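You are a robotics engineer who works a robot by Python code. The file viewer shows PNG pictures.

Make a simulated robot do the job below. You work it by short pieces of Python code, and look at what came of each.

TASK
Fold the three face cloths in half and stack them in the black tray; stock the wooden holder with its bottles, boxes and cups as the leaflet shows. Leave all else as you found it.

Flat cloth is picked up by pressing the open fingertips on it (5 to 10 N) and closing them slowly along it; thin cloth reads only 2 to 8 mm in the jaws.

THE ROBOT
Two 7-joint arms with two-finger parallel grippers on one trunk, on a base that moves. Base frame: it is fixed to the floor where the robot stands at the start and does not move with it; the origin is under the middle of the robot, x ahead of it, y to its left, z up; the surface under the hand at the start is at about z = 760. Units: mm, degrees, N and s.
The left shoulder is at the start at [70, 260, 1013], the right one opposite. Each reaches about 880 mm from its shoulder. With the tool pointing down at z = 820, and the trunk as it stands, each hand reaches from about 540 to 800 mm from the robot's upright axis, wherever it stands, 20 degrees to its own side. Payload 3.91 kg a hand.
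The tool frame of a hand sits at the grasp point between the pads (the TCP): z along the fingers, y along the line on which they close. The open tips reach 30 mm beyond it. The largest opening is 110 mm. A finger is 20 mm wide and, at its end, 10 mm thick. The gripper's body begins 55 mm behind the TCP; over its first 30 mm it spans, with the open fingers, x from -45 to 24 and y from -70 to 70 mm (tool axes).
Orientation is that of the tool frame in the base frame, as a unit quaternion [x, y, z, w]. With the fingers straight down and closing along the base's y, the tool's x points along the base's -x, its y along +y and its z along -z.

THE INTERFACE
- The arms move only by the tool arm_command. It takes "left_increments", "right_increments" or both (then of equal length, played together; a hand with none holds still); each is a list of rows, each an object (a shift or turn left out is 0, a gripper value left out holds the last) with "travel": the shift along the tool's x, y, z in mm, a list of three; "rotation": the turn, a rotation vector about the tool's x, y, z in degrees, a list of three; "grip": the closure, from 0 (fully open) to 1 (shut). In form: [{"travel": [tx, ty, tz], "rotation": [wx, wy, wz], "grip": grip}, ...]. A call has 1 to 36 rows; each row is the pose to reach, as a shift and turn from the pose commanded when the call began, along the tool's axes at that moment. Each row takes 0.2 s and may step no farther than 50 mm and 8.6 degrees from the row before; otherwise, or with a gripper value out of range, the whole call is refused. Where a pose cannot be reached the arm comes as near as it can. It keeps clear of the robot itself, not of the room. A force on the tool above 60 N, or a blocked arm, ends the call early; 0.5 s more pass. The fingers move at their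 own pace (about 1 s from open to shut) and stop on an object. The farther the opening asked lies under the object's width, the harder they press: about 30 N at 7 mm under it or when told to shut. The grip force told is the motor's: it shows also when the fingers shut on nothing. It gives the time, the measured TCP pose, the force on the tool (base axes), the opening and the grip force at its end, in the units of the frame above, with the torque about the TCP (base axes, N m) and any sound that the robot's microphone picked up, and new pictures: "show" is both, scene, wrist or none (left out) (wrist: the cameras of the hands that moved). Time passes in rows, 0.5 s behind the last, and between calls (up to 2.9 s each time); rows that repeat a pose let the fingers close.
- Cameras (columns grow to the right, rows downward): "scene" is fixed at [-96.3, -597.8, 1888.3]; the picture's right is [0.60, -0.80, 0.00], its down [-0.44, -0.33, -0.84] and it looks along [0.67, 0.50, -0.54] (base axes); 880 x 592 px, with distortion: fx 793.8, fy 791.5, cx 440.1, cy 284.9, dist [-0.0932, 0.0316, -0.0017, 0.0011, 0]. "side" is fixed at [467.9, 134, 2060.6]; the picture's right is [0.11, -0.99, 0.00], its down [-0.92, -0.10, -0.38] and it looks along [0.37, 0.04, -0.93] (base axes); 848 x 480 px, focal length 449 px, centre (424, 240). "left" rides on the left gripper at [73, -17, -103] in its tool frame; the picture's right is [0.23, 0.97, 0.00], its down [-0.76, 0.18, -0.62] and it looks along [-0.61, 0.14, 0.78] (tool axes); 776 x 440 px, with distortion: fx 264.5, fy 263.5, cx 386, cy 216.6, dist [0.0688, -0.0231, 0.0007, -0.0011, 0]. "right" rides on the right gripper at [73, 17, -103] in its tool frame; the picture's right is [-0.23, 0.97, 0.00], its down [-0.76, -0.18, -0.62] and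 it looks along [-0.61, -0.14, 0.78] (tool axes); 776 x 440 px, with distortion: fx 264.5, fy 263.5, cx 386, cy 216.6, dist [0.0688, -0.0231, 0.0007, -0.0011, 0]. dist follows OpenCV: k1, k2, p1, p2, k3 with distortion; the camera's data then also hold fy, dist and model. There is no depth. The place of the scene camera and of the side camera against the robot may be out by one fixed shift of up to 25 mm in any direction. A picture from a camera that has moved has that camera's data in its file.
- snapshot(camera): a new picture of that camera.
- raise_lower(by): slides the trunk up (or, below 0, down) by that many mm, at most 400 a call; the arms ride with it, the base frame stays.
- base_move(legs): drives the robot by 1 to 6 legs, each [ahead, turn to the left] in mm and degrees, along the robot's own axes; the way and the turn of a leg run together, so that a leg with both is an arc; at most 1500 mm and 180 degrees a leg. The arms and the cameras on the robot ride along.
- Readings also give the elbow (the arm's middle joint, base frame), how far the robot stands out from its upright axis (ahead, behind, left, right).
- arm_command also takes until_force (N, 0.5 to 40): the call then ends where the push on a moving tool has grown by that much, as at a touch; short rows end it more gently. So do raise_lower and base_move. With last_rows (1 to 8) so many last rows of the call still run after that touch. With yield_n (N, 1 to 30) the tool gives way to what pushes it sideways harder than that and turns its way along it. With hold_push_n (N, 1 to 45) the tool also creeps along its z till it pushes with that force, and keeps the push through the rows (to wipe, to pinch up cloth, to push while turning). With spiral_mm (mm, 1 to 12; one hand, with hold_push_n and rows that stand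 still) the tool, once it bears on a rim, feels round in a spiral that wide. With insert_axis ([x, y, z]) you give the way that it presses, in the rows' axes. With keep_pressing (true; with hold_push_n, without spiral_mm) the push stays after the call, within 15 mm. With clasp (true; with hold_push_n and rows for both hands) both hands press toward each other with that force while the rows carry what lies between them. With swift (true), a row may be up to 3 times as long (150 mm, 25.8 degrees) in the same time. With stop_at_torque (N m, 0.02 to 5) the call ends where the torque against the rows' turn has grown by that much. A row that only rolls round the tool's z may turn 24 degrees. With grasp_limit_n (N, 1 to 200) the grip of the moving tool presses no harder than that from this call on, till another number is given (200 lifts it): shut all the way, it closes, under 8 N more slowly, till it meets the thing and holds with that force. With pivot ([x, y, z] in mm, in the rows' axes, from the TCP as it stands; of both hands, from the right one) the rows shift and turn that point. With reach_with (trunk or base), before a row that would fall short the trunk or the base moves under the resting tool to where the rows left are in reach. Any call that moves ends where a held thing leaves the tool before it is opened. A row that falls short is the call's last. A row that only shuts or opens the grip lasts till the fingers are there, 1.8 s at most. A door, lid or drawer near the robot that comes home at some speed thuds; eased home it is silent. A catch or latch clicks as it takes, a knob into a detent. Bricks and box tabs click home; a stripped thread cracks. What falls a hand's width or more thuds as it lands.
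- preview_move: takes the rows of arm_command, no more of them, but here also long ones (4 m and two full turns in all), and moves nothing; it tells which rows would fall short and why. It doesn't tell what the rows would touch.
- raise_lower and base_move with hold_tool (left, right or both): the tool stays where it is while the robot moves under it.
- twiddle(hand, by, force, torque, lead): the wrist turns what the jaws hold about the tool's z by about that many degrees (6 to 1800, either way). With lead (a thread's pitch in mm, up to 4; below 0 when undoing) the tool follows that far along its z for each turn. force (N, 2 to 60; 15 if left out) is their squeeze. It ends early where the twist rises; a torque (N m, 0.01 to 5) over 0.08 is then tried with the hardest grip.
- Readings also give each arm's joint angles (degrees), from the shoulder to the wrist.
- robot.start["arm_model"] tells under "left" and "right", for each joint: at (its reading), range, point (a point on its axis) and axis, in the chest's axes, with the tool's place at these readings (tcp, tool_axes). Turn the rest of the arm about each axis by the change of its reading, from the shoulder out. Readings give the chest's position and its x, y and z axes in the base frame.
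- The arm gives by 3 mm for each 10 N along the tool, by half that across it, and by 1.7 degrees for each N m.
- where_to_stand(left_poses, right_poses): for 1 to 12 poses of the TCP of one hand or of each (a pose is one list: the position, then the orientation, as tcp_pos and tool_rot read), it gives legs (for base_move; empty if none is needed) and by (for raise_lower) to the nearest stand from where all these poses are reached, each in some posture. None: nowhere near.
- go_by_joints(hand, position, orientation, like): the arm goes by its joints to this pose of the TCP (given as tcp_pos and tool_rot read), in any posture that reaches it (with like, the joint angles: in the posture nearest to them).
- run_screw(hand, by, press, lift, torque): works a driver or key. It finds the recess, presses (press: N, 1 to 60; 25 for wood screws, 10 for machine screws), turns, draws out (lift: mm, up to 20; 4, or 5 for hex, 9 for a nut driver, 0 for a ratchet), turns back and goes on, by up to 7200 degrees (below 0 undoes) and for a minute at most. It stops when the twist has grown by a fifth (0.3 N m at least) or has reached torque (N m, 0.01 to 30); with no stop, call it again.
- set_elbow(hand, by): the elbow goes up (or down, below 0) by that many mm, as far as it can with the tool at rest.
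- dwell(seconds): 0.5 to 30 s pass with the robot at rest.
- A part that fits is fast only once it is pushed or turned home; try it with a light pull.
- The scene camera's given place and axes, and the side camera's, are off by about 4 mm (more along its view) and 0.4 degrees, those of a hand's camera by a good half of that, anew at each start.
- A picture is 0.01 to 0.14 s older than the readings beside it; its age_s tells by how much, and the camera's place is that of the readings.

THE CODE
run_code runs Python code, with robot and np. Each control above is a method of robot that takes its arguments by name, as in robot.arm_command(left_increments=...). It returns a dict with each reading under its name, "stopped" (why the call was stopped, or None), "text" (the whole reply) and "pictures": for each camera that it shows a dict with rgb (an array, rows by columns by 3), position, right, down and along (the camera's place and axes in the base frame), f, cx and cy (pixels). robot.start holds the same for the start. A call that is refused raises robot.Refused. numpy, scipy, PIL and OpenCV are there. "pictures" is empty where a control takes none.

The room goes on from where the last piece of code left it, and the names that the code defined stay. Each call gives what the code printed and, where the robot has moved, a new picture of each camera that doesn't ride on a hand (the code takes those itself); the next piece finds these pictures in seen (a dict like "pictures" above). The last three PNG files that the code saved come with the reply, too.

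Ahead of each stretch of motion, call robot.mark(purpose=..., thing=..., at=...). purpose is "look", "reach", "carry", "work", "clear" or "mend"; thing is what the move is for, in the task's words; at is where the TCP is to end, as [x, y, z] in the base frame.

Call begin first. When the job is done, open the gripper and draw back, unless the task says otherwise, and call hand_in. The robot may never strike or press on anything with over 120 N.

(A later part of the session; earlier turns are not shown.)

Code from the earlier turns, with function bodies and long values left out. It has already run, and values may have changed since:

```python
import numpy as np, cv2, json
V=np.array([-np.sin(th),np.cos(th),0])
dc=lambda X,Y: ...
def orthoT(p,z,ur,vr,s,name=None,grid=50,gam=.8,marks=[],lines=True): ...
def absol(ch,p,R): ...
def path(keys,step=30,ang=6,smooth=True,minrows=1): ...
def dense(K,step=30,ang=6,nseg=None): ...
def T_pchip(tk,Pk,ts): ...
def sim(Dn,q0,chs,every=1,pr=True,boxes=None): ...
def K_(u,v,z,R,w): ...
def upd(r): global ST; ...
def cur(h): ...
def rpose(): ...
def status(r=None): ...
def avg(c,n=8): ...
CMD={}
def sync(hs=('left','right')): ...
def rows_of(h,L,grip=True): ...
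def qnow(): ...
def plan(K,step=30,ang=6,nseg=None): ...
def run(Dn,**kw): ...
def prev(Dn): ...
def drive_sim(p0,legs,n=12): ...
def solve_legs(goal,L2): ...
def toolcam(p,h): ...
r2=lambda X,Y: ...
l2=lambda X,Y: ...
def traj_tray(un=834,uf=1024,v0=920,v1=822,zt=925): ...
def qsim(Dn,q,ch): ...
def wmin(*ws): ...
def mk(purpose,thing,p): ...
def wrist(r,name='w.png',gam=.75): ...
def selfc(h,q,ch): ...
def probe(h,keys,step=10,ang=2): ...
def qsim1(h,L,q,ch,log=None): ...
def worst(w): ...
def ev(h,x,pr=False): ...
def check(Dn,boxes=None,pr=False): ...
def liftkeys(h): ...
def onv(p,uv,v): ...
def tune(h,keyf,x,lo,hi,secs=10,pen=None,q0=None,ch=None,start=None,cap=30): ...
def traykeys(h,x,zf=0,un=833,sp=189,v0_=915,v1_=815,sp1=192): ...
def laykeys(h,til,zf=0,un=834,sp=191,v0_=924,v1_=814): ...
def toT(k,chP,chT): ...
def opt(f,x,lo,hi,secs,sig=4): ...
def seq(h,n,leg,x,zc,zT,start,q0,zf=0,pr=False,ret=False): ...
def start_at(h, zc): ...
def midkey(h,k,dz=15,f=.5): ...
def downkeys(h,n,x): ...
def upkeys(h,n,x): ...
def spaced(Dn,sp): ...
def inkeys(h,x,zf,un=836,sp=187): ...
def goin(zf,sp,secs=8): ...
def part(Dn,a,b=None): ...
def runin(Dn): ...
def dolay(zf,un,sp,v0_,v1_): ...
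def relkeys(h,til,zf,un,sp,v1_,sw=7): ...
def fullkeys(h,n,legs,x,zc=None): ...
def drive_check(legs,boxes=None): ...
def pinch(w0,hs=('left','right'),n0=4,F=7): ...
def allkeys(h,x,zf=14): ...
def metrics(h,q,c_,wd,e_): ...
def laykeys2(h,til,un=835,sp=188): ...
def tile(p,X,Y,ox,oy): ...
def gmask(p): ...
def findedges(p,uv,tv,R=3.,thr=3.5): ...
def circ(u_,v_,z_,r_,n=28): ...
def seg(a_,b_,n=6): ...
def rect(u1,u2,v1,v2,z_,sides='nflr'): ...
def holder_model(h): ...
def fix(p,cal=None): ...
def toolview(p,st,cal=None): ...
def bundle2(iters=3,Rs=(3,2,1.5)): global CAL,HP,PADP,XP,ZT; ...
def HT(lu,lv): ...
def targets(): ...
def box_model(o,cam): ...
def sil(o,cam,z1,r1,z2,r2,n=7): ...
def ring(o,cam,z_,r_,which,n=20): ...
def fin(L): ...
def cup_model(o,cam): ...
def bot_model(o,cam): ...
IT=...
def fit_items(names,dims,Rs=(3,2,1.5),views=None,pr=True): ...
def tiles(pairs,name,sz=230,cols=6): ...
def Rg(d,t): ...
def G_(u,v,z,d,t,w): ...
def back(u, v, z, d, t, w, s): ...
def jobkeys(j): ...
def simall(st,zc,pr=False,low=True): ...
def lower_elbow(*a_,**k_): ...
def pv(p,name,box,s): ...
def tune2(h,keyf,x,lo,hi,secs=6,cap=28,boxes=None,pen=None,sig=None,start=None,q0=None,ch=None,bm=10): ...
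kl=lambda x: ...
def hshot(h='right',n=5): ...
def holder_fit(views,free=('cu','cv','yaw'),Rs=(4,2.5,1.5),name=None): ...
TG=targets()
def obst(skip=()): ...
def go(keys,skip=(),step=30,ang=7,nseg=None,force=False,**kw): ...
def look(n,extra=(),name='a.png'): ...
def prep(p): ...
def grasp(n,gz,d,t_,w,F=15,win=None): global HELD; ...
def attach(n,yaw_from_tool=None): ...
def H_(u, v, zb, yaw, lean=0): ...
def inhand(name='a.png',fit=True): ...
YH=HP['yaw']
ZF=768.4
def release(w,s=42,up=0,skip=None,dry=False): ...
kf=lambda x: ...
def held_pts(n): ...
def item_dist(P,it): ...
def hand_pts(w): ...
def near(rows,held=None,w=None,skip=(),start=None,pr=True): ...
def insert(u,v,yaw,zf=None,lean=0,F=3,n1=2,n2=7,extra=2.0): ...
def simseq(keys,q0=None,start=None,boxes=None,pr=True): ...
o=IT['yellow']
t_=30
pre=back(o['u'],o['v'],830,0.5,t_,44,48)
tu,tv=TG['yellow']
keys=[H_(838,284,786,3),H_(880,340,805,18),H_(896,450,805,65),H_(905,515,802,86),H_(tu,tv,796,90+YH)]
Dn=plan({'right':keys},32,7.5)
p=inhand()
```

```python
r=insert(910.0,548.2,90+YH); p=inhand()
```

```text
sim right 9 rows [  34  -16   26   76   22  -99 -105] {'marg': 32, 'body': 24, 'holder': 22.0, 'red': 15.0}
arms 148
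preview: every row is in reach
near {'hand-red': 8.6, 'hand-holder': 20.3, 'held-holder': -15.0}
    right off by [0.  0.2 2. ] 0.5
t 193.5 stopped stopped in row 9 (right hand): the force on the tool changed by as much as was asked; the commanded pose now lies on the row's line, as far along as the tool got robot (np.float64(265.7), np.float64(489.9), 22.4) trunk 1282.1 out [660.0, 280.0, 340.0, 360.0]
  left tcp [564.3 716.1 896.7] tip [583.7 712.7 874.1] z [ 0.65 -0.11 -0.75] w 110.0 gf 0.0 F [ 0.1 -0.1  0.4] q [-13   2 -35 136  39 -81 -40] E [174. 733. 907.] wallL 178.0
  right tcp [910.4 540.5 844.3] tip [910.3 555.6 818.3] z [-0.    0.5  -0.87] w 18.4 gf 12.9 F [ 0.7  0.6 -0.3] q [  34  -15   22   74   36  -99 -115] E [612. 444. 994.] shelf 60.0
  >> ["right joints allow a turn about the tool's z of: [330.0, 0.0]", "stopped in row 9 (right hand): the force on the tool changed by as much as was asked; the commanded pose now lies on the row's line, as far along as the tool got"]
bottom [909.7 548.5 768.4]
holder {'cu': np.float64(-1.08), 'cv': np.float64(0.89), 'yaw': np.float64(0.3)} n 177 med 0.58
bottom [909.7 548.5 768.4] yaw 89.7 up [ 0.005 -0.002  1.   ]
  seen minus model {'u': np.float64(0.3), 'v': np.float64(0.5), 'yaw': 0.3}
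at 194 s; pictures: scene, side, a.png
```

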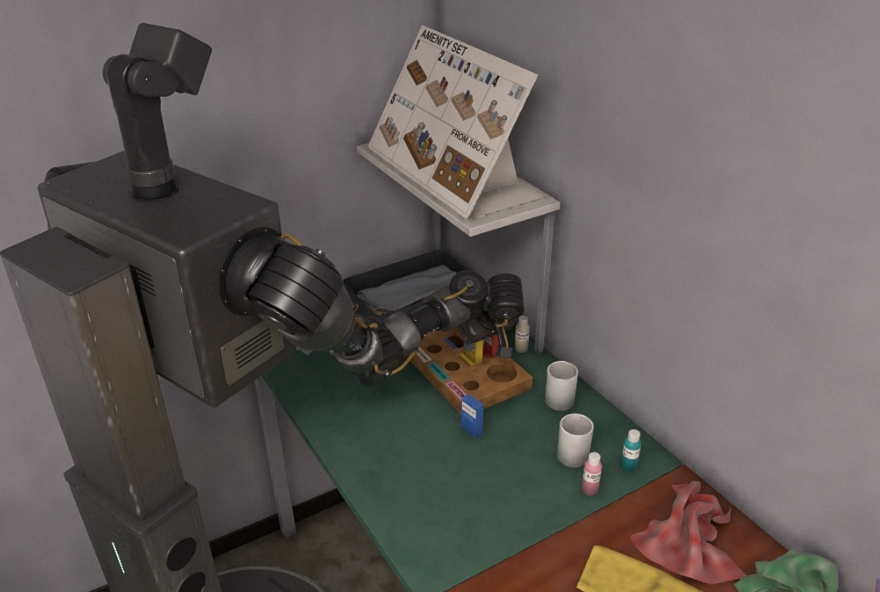

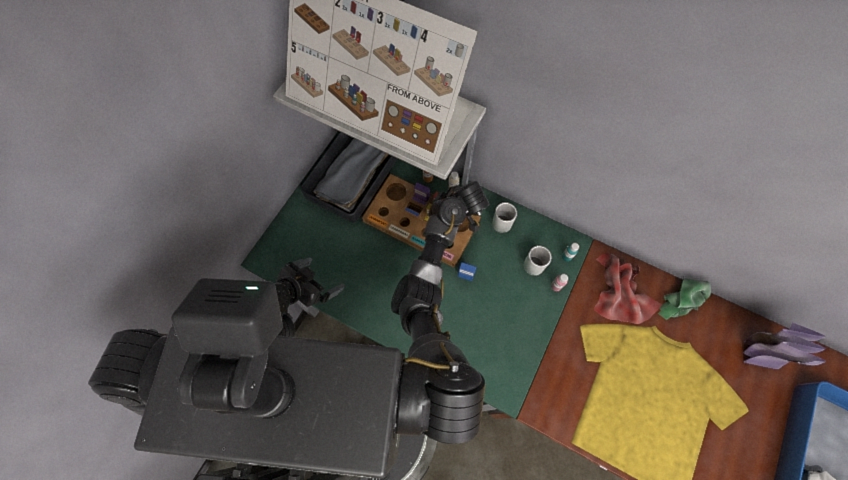

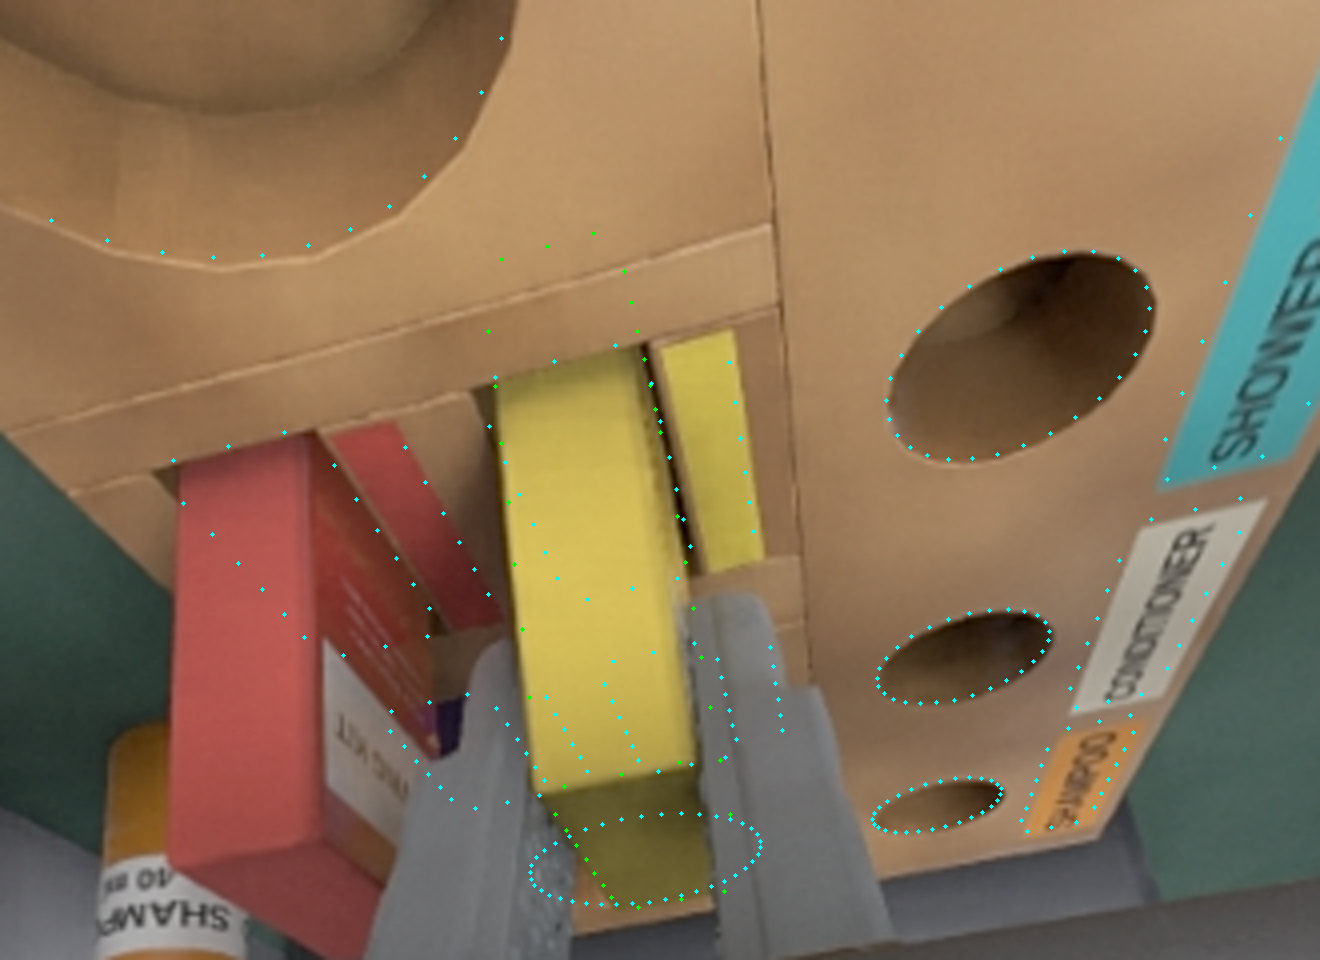

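```python
IT['yellow'].update(u=909.8,v=548.7,z=ZF,yaw=90)
p0,R0=CMD['right']; e=(p0-40*R0[:,2]-10*V,R0,26)
o=IT['blue']; dB=o['yaw']-90
for t_ in(30,35,40):
    pre=back(o['u'],o['v'],830,dB,t_,70,48)
    print(t_); simseq([[(p0,R0,26),e],[G_(860,460,878,50,t_,45),pre],[G_(o['u'],o['v'],824,dB,t_,43)],[G_(800,390,850,dB,t_,43),G_(825,440,868,5,t_,43),G_(862,600,868,0,t_,43),G_(909.8,615.8,860,0,t_,43)],[G_(909.8,615.8,832,0,t_,43)]])
```

```text
30
   [  33  -11   18   81   37 -108 -113] {'body': 25}
   [  3  35 -39 131  40 -95  22] {'cam': 13, 'body': 25}
   [ -2  21 -27 120  49 -86  -4] {}
   [ 35   4 -46  79  34 -89  31] {}
   [ 33   2 -44  75  33 -84  31] {}
35
   [  33  -11   18   81   37 -108 -113] {'body': 25}
   [  4  43 -46 132  29 -88  41] {'body': 21}
   [ -5  24 -26 122  34 -79  12] {}
   [ 36   8 -51  82  25 -87  45] {}
   [ 34   7 -51  78  25 -83  45] {}
40
   [  33  -11   18   81   37 -108 -113] {'body': 25}
   [ -1 -20   4 133  84 -69 -90] {'marg': 10, 'err': -150, 'body': 11}
   [-10  -5  -3 122  38 -68 -28] {'body': 23}
   [ 27 -22 -15  75  69 -49 -32] {'marg': 10, 'body': 5}
   [ 25 -21 -14  72  63 -47 -26] {'marg': 15, 'body': 10}
at 194 s; pictures: none, as the robot has not moved
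```

```python
def release(w,s=42,shift=np.zeros(3),dry=False):
    n=HELD['n']; p0,R0=CMD['right']; e=p0-s*R0[:,2]+shift
    Dn={'right':[(p0,R0,w)]+[(p0+(e-p0)*f,R0,w) for f in(.2,.55,1)]}
    ok=check(Dn,obst([n])); res=near(Dn['right'])
    if not ok or dry or min(res.values())<1.5: print('NOT RUN'); return None
    mk('clear',HELD.get('label',n),e); return run(Dn)
r=release(26,42,-8*V)
if r:
    t_=33; pre=back(o['u'],o['v'],830,dB,t_,70,48)
    kf=lambda x:[G_(*x,45),pre]
    x=tune2('right',kf,[860,460,880,50,32],[800,400,872,15,20],[900,500,910,80,45],secs=6,boxes=obst(),pen=lambda x,q:abs(x[2]-880)*.05+abs(x[4]-32)*.05+abs(q[1]-15)*.1)
    Dn=plan({'right':kf(x)},35,7.5); check(Dn,obst()); near(Dn['right'])
```

```text
sim right 4 rows [  33  -11   18   81   37 -108 -113] {'marg': 30, 'body': 25, 'holder': 24.0, 'purple': 34.0, 'red': 2.0}
arms 153
preview: every row is in reach
near {'hand-yellow': 3.2, 'hand-red': 6.5, 'hand-holder': 22.2}
t 195.0 stopped None robot (np.float64(265.7), np.float64(489.9), 22.4) trunk 1282.5 out [650.0, 280.0, 340.0, 380.0]
  left tcp [564.5 715.9 896.8] tip [583.9 712.5 874.2] z [ 0.65 -0.11 -0.75] w 110.0 gf 0.1 F [ 0.3 -0.1  0.4] q [-13   2 -35 136  39 -81 -40] E [175. 734. 908.] wallL 178.0
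  right tcp [910.  511.2 880.8] tip [909.9 526.2 854.8] z [-0.    0.5  -0.87] w 26.4 gf 0.0 F [ 0.6  0.8 -0.8] q [  33  -12   21   82   30 -108 -108] E [613. 426. 986.] shelf 55.0
  >> ["right joints allow a turn about the tool's z of: [60.0, -40.0]"]
right [858. 414. 881.  55.  32.] {'marg': 25, 'cam': 27, 'body': 25, 'blue': 32.0} [ -5.  29. -24. 132.  16. -91.  32.]
sim right 12 rows [ -5  29 -24 132  16 -91  32] {'marg': 25, 'cam': 27, 'body': 25, 'blue': 22.0, 'yellow': 28.0, 'red': 36.0}
arms 169
preview: every row is in reach
near {'hand-blue': 20.3, 'hand-yellow': 13.8, 'hand-red': 18.5}
at 195 s; pictures: scene, side
```

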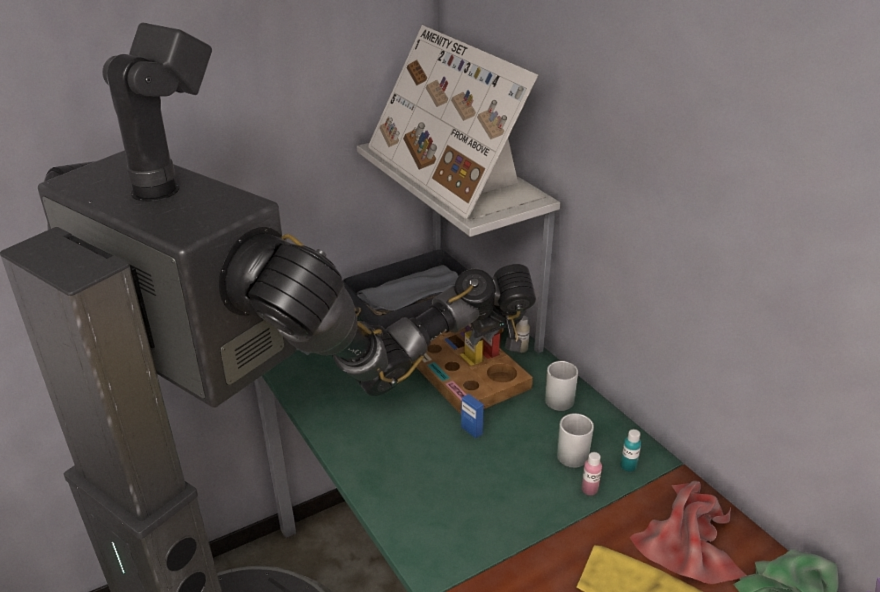

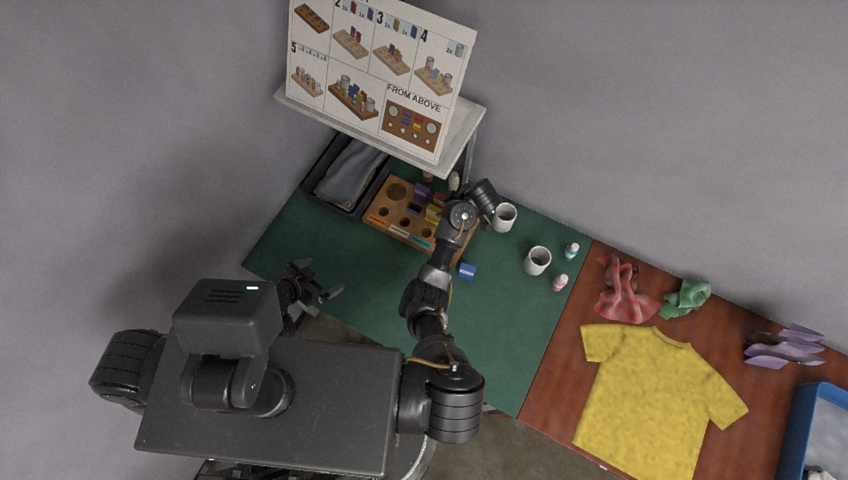

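```python
mk('reach','blue box',G_(o['u'],o['v'],824,dB,t_,70)[0]); run(Dn); pB=look('blue')
```

```text
t 198.1 stopped None robot (np.float64(265.7), np.float64(489.9), 22.4) trunk 1283.1 out [450.0, 280.0, 340.0, 510.0]
  left tcp [564.5 716.  896.9] tip [583.9 712.6 874.3] z [ 0.65 -0.11 -0.75] w 110.0 gf 0.1 F [0.2 0.1 0.4] q [-13   2 -36 136  41 -81 -41] E [176. 733. 908.] wallL 178.0
  right tcp [761.5 374.7 881.7] tip [777.7 377.3 856.6] z [ 0.54  0.09 -0.84] w 70.4 gf 0.0 F [-0.   0.9  1.1] q [ -5  29 -24 132  16 -90  32] E [493. 116. 946.] shelf 214.0
  >> ["right joints allow a turn about the tool's z of: [140.0, -200.0]"]
blue {'u': 794.4, 'v': 380.7, 'yaw': 100.6} [(41, 0.5)]
{}
  moved {'u': -0.7, 'v': -0.6, 'yaw': 1.4}
at 198 s; pictures: scene, side, a.png
```

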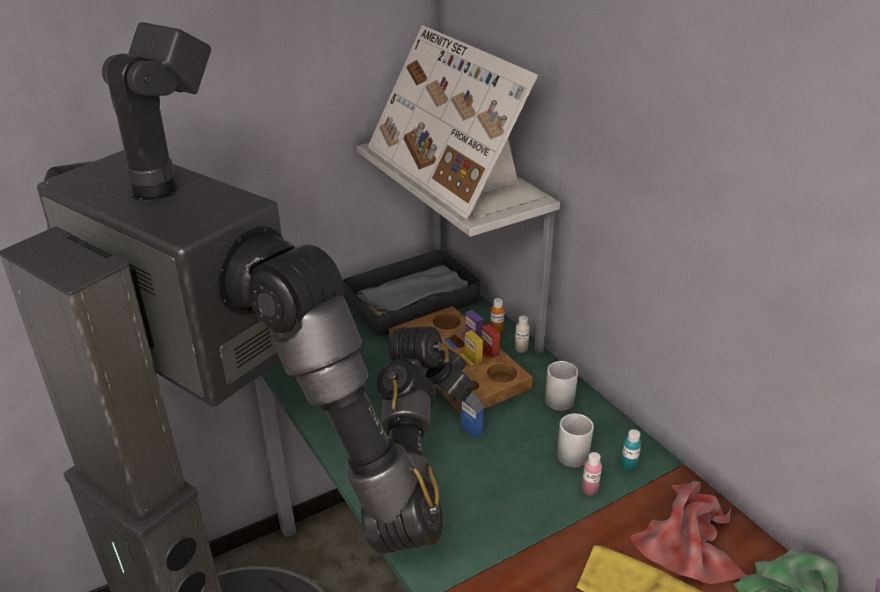

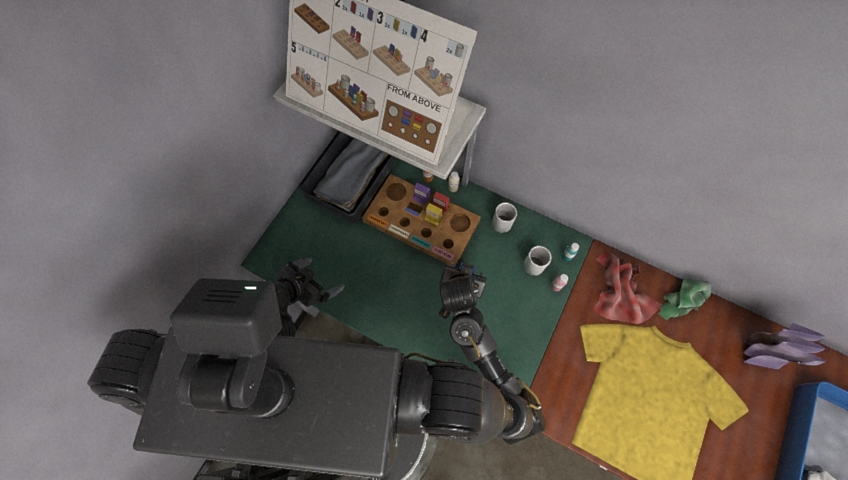

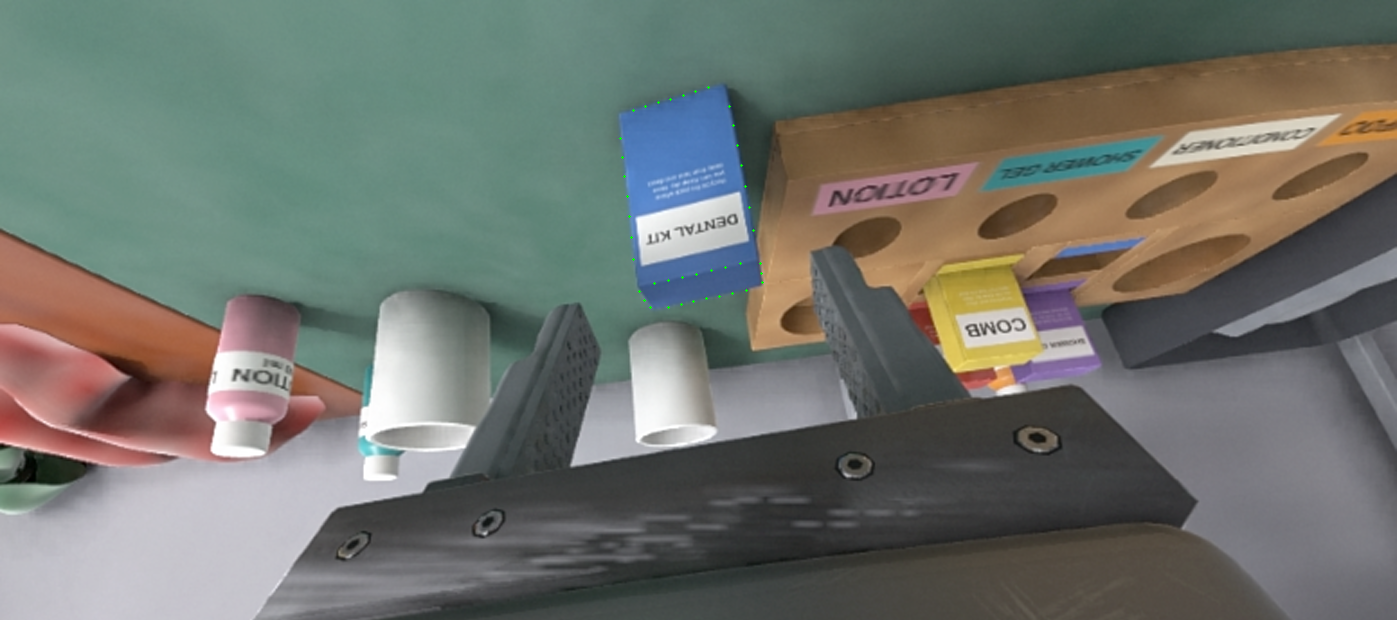

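```python
r=grasp('blue',824,10.2,33,70,F=15,win=58); HELD['label']='blue box'
pB2=look('blue'); attach('blue',100.2)
tu,tv=TG['blue']
keys=[H_(796,384,798,99),H_(822,450,806,95),H_(856,585,805,91),H_(876,612,802,90),H_(tu+.2,tv+.2,796,90+YH)]
Dn=plan({'right':keys},32,7.5); ok=check(Dn,obst(['blue'])); near(Dn['right'],'blue',43);
```

```text
sim right 6 rows [ -7  18 -15 122  19 -81  14] {'holder': 19.0}
arms 259
preview: every row is in reach
t 200.7 stopped None robot (np.float64(265.7), np.float64(489.9), 22.4) trunk 1283.1 out [470.0, 280.0, 340.0, 430.0]
  left tcp [564.3 716.4 896.7] tip [583.7 713.  874.1] z [ 0.65 -0.11 -0.75] w 110.0 gf 0.0 F [0.3 0.1 0.3] q [-13   2 -36 136  40 -81 -41] E [176. 733. 908.] wallL 177.0
  right tcp [787.2 378.6 836. ] tip [803.3 381.5 810.9] z [ 0.54  0.1  -0.84] w 43.0 gf 14.4 F [-0.   1.4  1.1] q [ -8  16 -13 122  17 -81  14] E [449. 178. 917.] shelf 212.0
  >> ["right joints allow a turn about the tool's z of: [180.0, -310.0]"]
blue {'u': 794.5, 'v': 380.3, 'yaw': 101.8} [(28, 0.6)]
{}
  moved {'u': 0.1, 'v': -0.4, 'yaw': 1.2}
bottom in tool [34.9  0.4 67.5]
sim right 14 rows [ 35   8 -46  82   7 -88  57] {'yellow': 33.0, 'purple': 19.0}
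arms 134
preview: every row is in reach
near {'hand-yellow': 12.9, 'hand-purple': 17.5, 'hand-red': 22.6, 'held-yellow': 22.3, 'held-purple': 25.0, 'held-holder': 5.0}
at 201 s; pictures: scene, side, a.png
```

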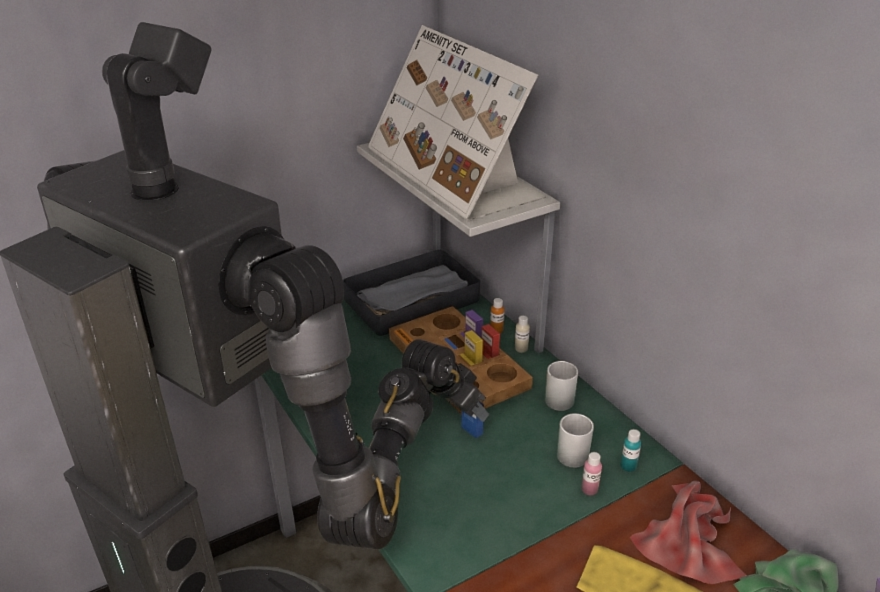

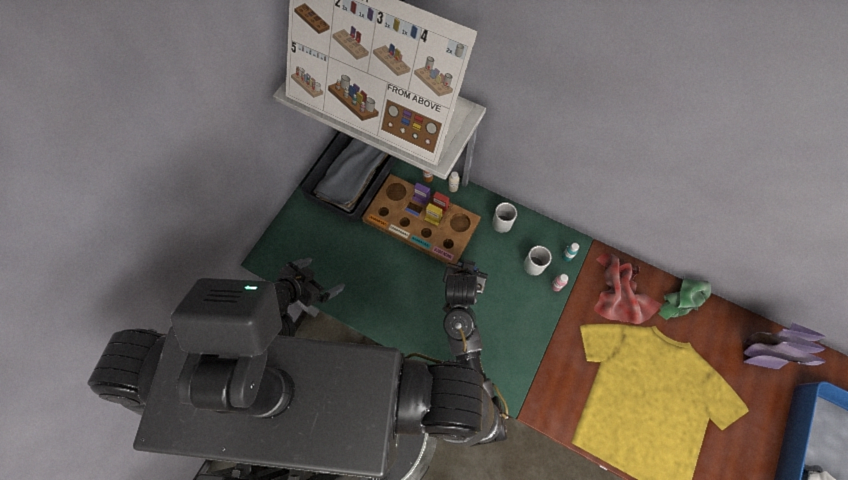

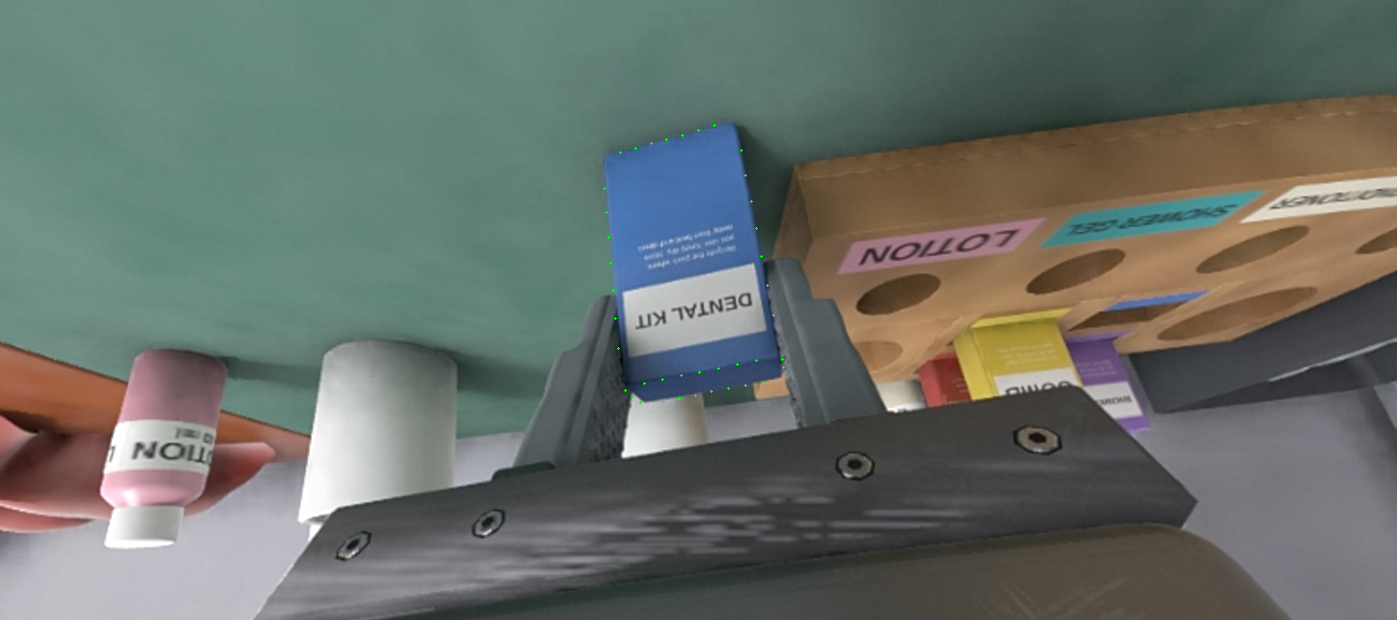

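```python
keys=[H_(795,381,803,99.5),H_(822,450,809,95),H_(856,585,806,91),H_(876,612,802,90),H_(tu+.2,tv+.2,796,90+YH)]
Dn=plan({'right':keys},32,7.5); ok=check(Dn,obst(['blue'])); near(Dn['right'],'blue',43)
if ok:
    mk('carry','blue box into its slot',H_(tu,tv,ZF,90+YH)[0]); run(Dn); p=inhand(); orthoT(p,790.5,(860,960),(540,690),8,'b.png',grid=10,lines=False);
```

```text
sim right 14 rows [ 35   8 -45  82   6 -88  58] {'yellow': 34.0, 'purple': 19.0}
arms 134
preview: every row is in reach
near {'hand-yellow': 12.8, 'hand-purple': 17.5, 'hand-red': 22.6, 'held-yellow': 22.3, 'held-purple': 25.0, 'held-holder': 5.0}
t 204.2 stopped None robot (np.float64(265.7), np.float64(489.9), 22.4) trunk 1282.8 out [670.0, 280.0, 340.0, 370.0]
  left tcp [564.2 716.  896.8] tip [583.6 712.7 874.2] z [ 0.65 -0.11 -0.75] w 110.0 gf 0.1 F [ 0.2 -0.   0.3] q [-13   2 -36 136  40 -81 -41] E [176. 733. 908.] wallL 178.0
  right tcp [901.3 615.4 871.8] tip [917.8 615.6 846.7] z [ 0.55  0.   -0.84] w 43.0 gf 13.7 F [-0.3  1.1  1.2] q [ 35   8 -46  82   7 -88  57] E [658. 340. 986.] shelf 60.0
  >> ["right joints allow a turn about the tool's z of: [170.0, -360.0]"]
holder {'cu': np.float64(-0.7), 'cv': np.float64(-0.33), 'yaw': np.float64(-0.02)} n 177 med 0.48
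bottom [909.2 615.7 796.2] yaw 90.5 up [-0.005  0.001  1.   ]
  seen minus model {'u': np.float64(-0.3), 'v': np.float64(-0.5), 'yaw': 0.5}
at 204 s; pictures: scene, side, a.png, b.png
```

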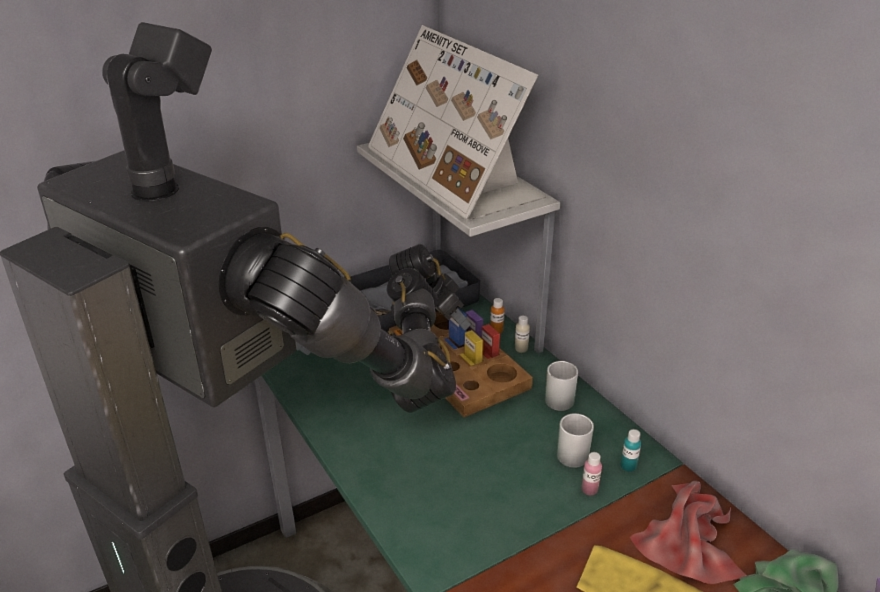

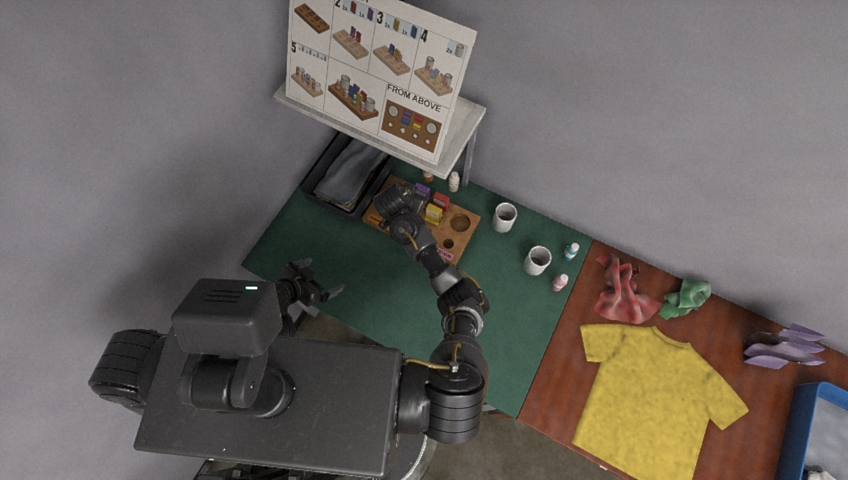

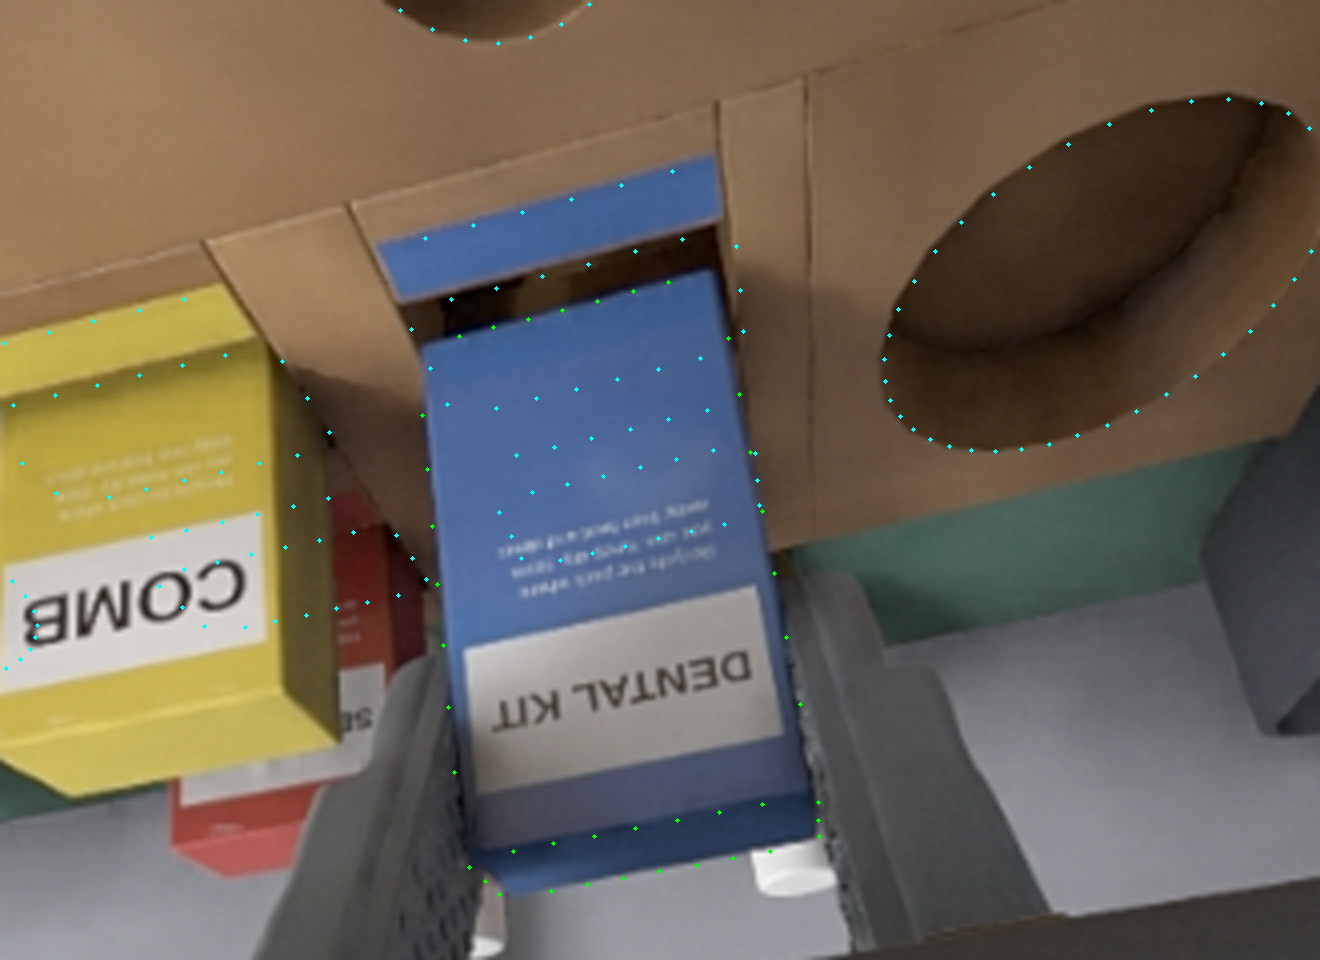

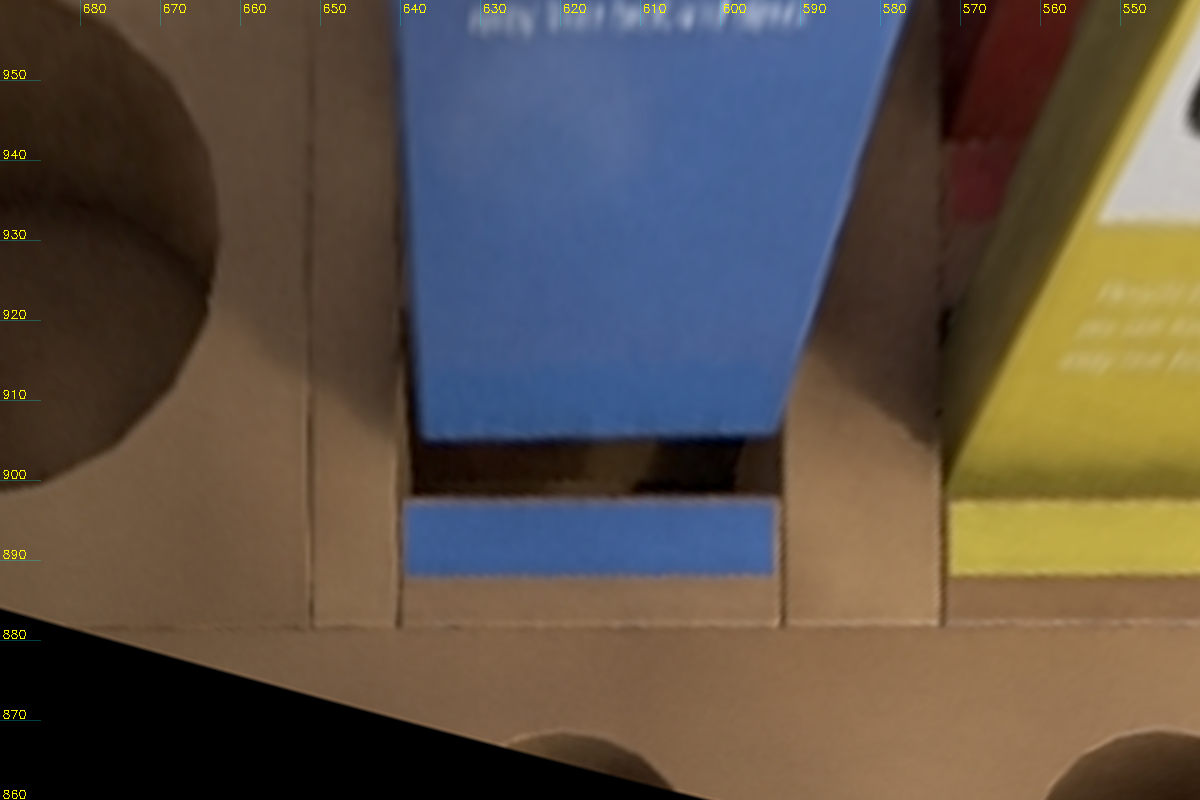

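```python
r=insert(910.5,616.7,89.7); p=inhand()
```

```text
sim right 9 rows [ 35   7 -47  78   8 -84  58] {'holder': 22.0, 'yellow': 26.0, 'purple': 18.0}
arms 172
preview: every row is in reach
near {'hand-yellow': 9.4, 'hand-purple': 16.4, 'hand-red': 22.2, 'hand-holder': 20.4, 'held-yellow': 23.8, 'held-purple': 24.3, 'held-holder': -15.0}
    right off by [-0.4 -0.2  1.8] 0.4
t 206.8 stopped stopped in row 9 (right hand): the force on the tool changed by as much as was asked; the commanded pose now lies on the row's line, as far along as the tool got robot (np.float64(265.7), np.float64(489.9), 22.4) trunk 1282.8 out [670.0, 280.0, 340.0, 360.0]
  left tcp [564.3 716.1 896.7] tip [583.7 712.7 874.1] z [ 0.65 -0.11 -0.75] w 110.0 gf 0.0 F [ 0.2 -0.   0.2] q [-13   2 -36 136  40 -81 -41] E [176. 733. 908.] wallL 178.0
  right tcp [902.6 616.2 843.8] tip [919.1 616.1 818.8] z [ 0.55 -0.   -0.83] w 43.0 gf 14.3 F [-0.4  1.2  2. ] q [ 35   7 -48  78   8 -84  58] E [654. 342. 983.] shelf 85.0
  >> ["right joints allow a turn about the tool's z of: [140.0, -360.0]", "stopped in row 9 (right hand): the force on the tool changed by as much as was asked; the commanded pose now lies on the row's line, as far along as the tool got"]
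bottom [910.6 616.3 768.2]
holder {'cu': np.float64(-0.72), 'cv': np.float64(-0.54), 'yaw': np.float64(-0.01)} n 193 med 0.37
bottom [910.6 616.3 768.2] yaw 89.9 up [-0.006  0.002  1.   ]
  seen minus model {'u': np.float64(-2.0), 'v': np.float64(1.2), 'yaw': 0.3}
at 207 s; pictures: scene, side, a.png
```

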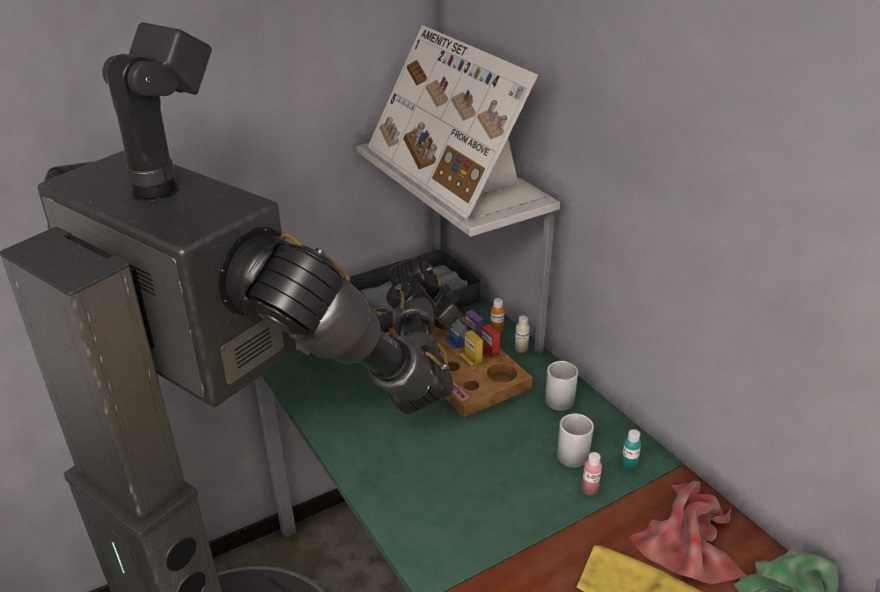

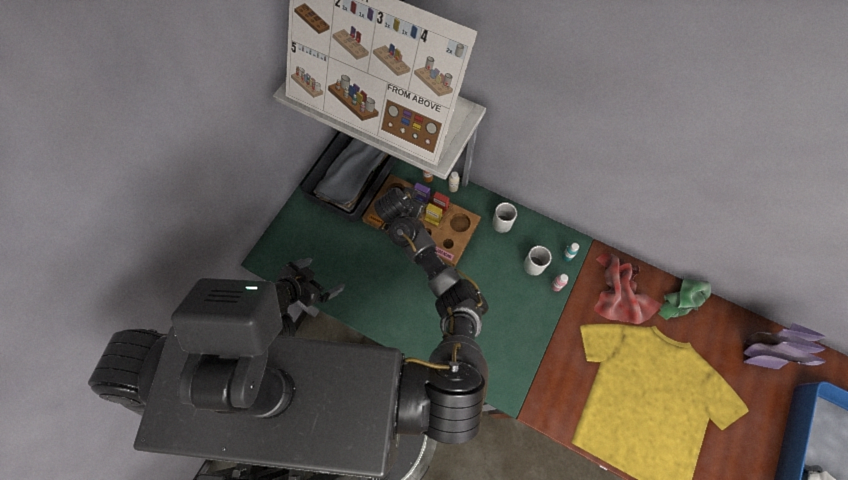

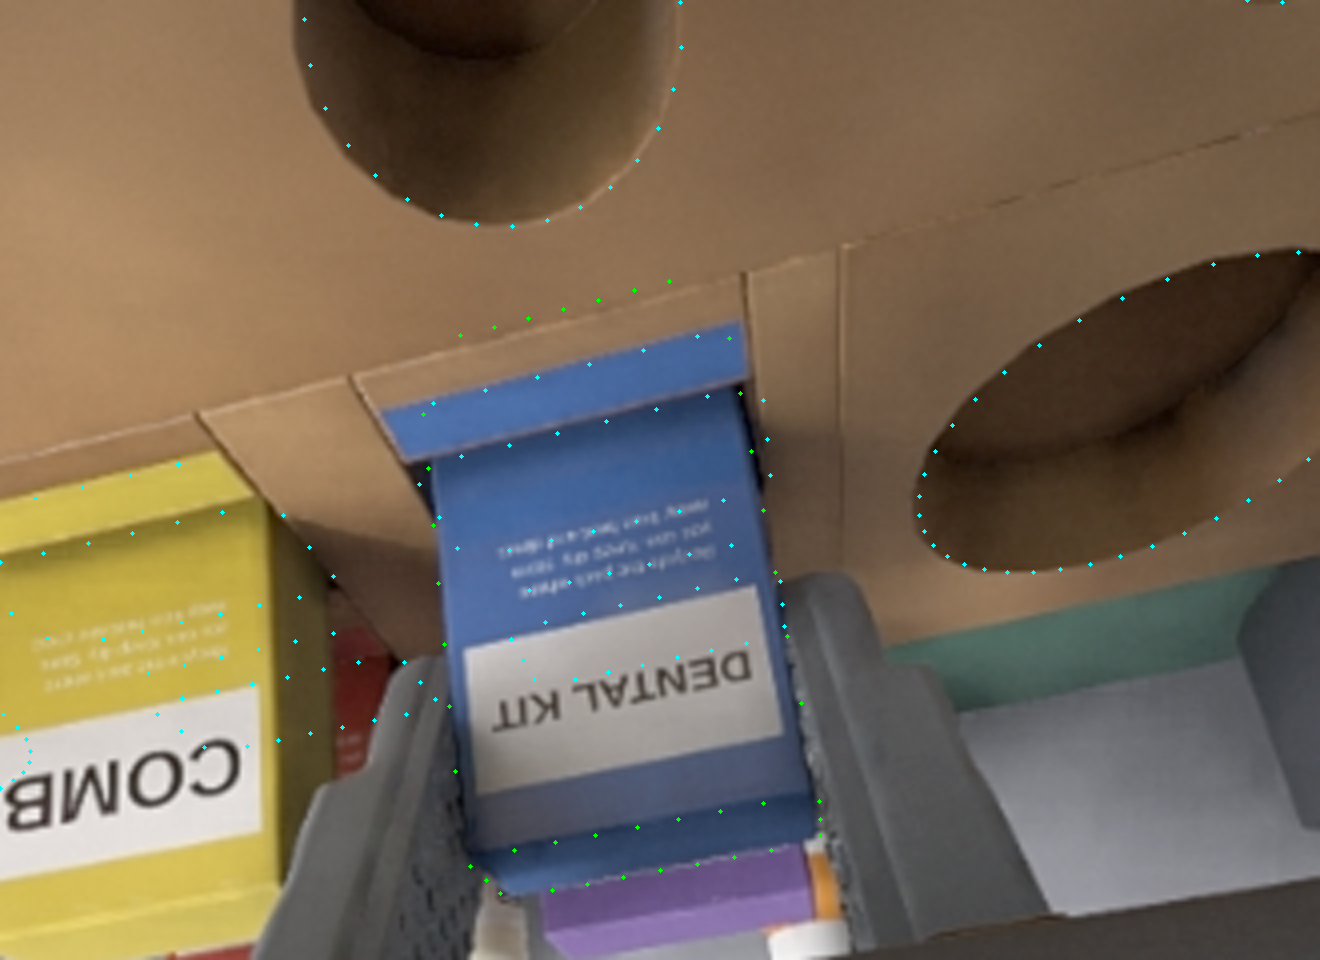

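```python
IT['blue'].update(u=910.0,v=616.2,z=ZF,yaw=90)
r=release(50,46)
o=IT['cup2']; t_=30; dC=0
pre=back(o['u'],o['v'],834,dC,t_,90,48)
keys=[G_(868,520,882,0,32,60),pre]
Dn=plan({'right':keys},35,7.5); ok=check(Dn,obst()); near(Dn['right'])
tu,tv=TG['cupL']
for d2 in(0,10):
  simseq([keys,[G_(o['u'],o['v'],826,dC,t_,63)],[G_(915,230,855,0,t_,63),G_(875,330,870,0,t_,63),G_(848,480,870,d2,t_,63),G_(848,650,870,d2,t_,63),G_(880,693,866,d2,t_,63),G_(tu,tv,862,d2,t_,63)],[G_(tu,tv,834,d2,t_,63)],[back(tu,tv,834,d2,t_,70,48)]])
```

```text
sim right 4 rows [ 35   9 -50  88   9 -93  59] {'holder': 24.0, 'yellow': 2.0, 'purple': 19.0, 'red': 23.0}
arms 153
preview: every row is in reach
near {'hand-blue': 3.1, 'hand-yellow': 5.6, 'hand-purple': 16.9, 'hand-red': 20.2, 'hand-holder': 22.1}
t 208.3 stopped None robot (np.float64(265.7), np.float64(489.9), 22.4) trunk 1282.8 out [650.0, 280.0, 340.0, 370.0]
  left tcp [564.4 716.1 896.8] tip [583.8 712.7 874.2] z [ 0.65 -0.11 -0.75] w 110.0 gf 0.0 F [ 0.1 -0.1  0.3] q [-13   2 -36 136  40 -81 -41] E [176. 733. 908.] wallL 178.0
  right tcp [877.2 615.8 881.8] tip [893.8 615.7 856.8] z [ 0.55 -0.   -0.83] w 50.0 gf 0.1 F [0.4 1.  1.2] q [ 35   9 -50  88  10 -93  58] E [657. 334. 984.] shelf 65.0
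  >> ["right joints allow a turn about the tool's z of: [180.0, -310.0]"]
sim right 12 rows [ 11   2  32 112  16 -93 -26] {'cam': 17, 'body': 38, 'blue': 21.0, 'yellow': 21.0, 'cup2': 16.0, 'pink': 20.0}
arms 154
preview: every row is in reach
near {'hand-blue': 15.2, 'hand-yellow': 15.2, 'hand-cup2': 15.4, 'hand-pink': 17.5}
   [ 11   2  32 112  16 -93 -26] {'cam': 17}
   [ 14  -2  37 102  15 -83 -30] {}
   [ 44  -5 -43  60  11 -82  51] {'cam': 22}
   [ 43  -6 -43  55  11 -77  52] {}
   [ 42  -4 -46  67  13 -88  52] {}
   [ 11   2  32 112  16 -93 -26] {'cam': 17}
   [ 14  -2  37 102  15 -83 -30] {}
   [ 40  -5 -38  64  11 -79  38] {'cam': 22}
   [ 40  -6 -38  59  11 -74  38] {}
   [ 39  -3 -41  72  14 -85  38] {}
at 208 s; pictures: scene, side
```

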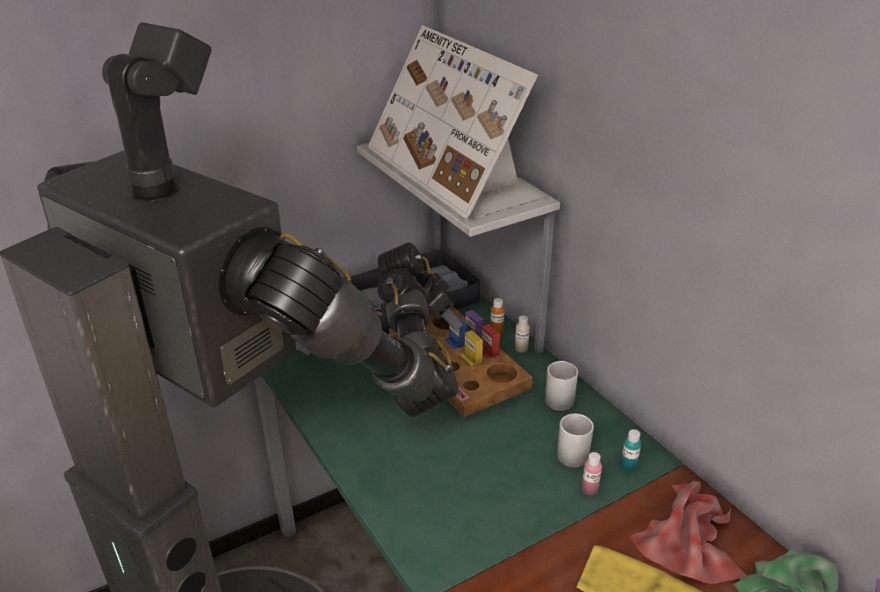

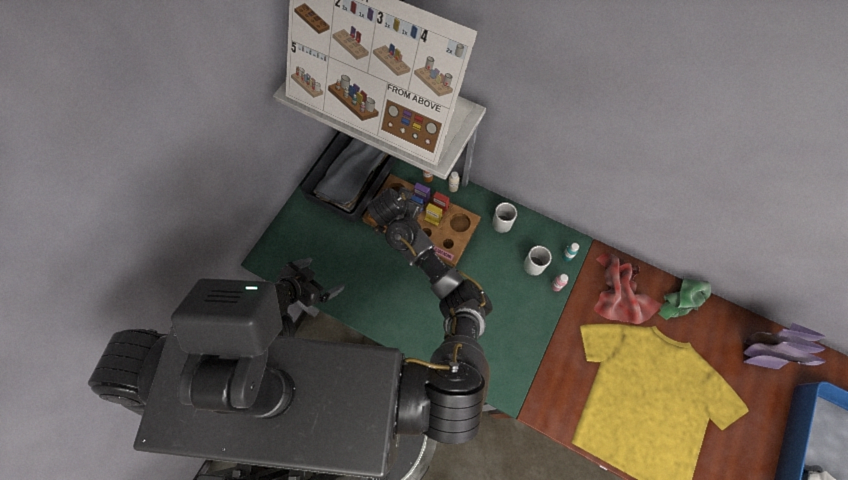

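```python
if ok:
    mk('reach','first cup',G_(o['u'],o['v'],826,0,30,90)[0]); run(Dn); pC=look('cup2')
    k=G_(IT['cup2']['u'],IT['cup2']['v'],826,0,30,78); D2=plan({'right':[k]},14,4); near(D2['right'])
```

```text
t 211.2 stopped None robot (np.float64(265.7), np.float64(489.9), 22.4) trunk 1282.8 out [510.0, 280.0, 340.0, 550.0]
  left tcp [564.5 716.  896.7] tip [583.9 712.7 874.1] z [ 0.65 -0.11 -0.75] w 110.0 gf 0.1 F [0.4 0.1 0.4] q [-13   2 -36 136  40 -81 -41] E [176. 733. 908.] wallL 178.0
  right tcp [890.2 214.8 887.6] tip [905.2 214.9 861.6] z [ 0.5   0.   -0.87] w 89.9 gf 0.0 F [0.2 1.2 0.8] q [ 11   1  33 112  14 -93 -26] E [528. 292. 917.] wallB 176.0
  >> ["right joints allow a turn about the tool's z of: [230.0, -190.0]"]
cup2 {'u': 920.8, 'v': 215.5} [(39, 0.7)]
{}
  moved {'u': -1.1, 'v': 0.4}
near {'hand-cup2': 7.1, 'hand-pink': 11.9}
at 211 s; pictures: scene, side, a.png
```

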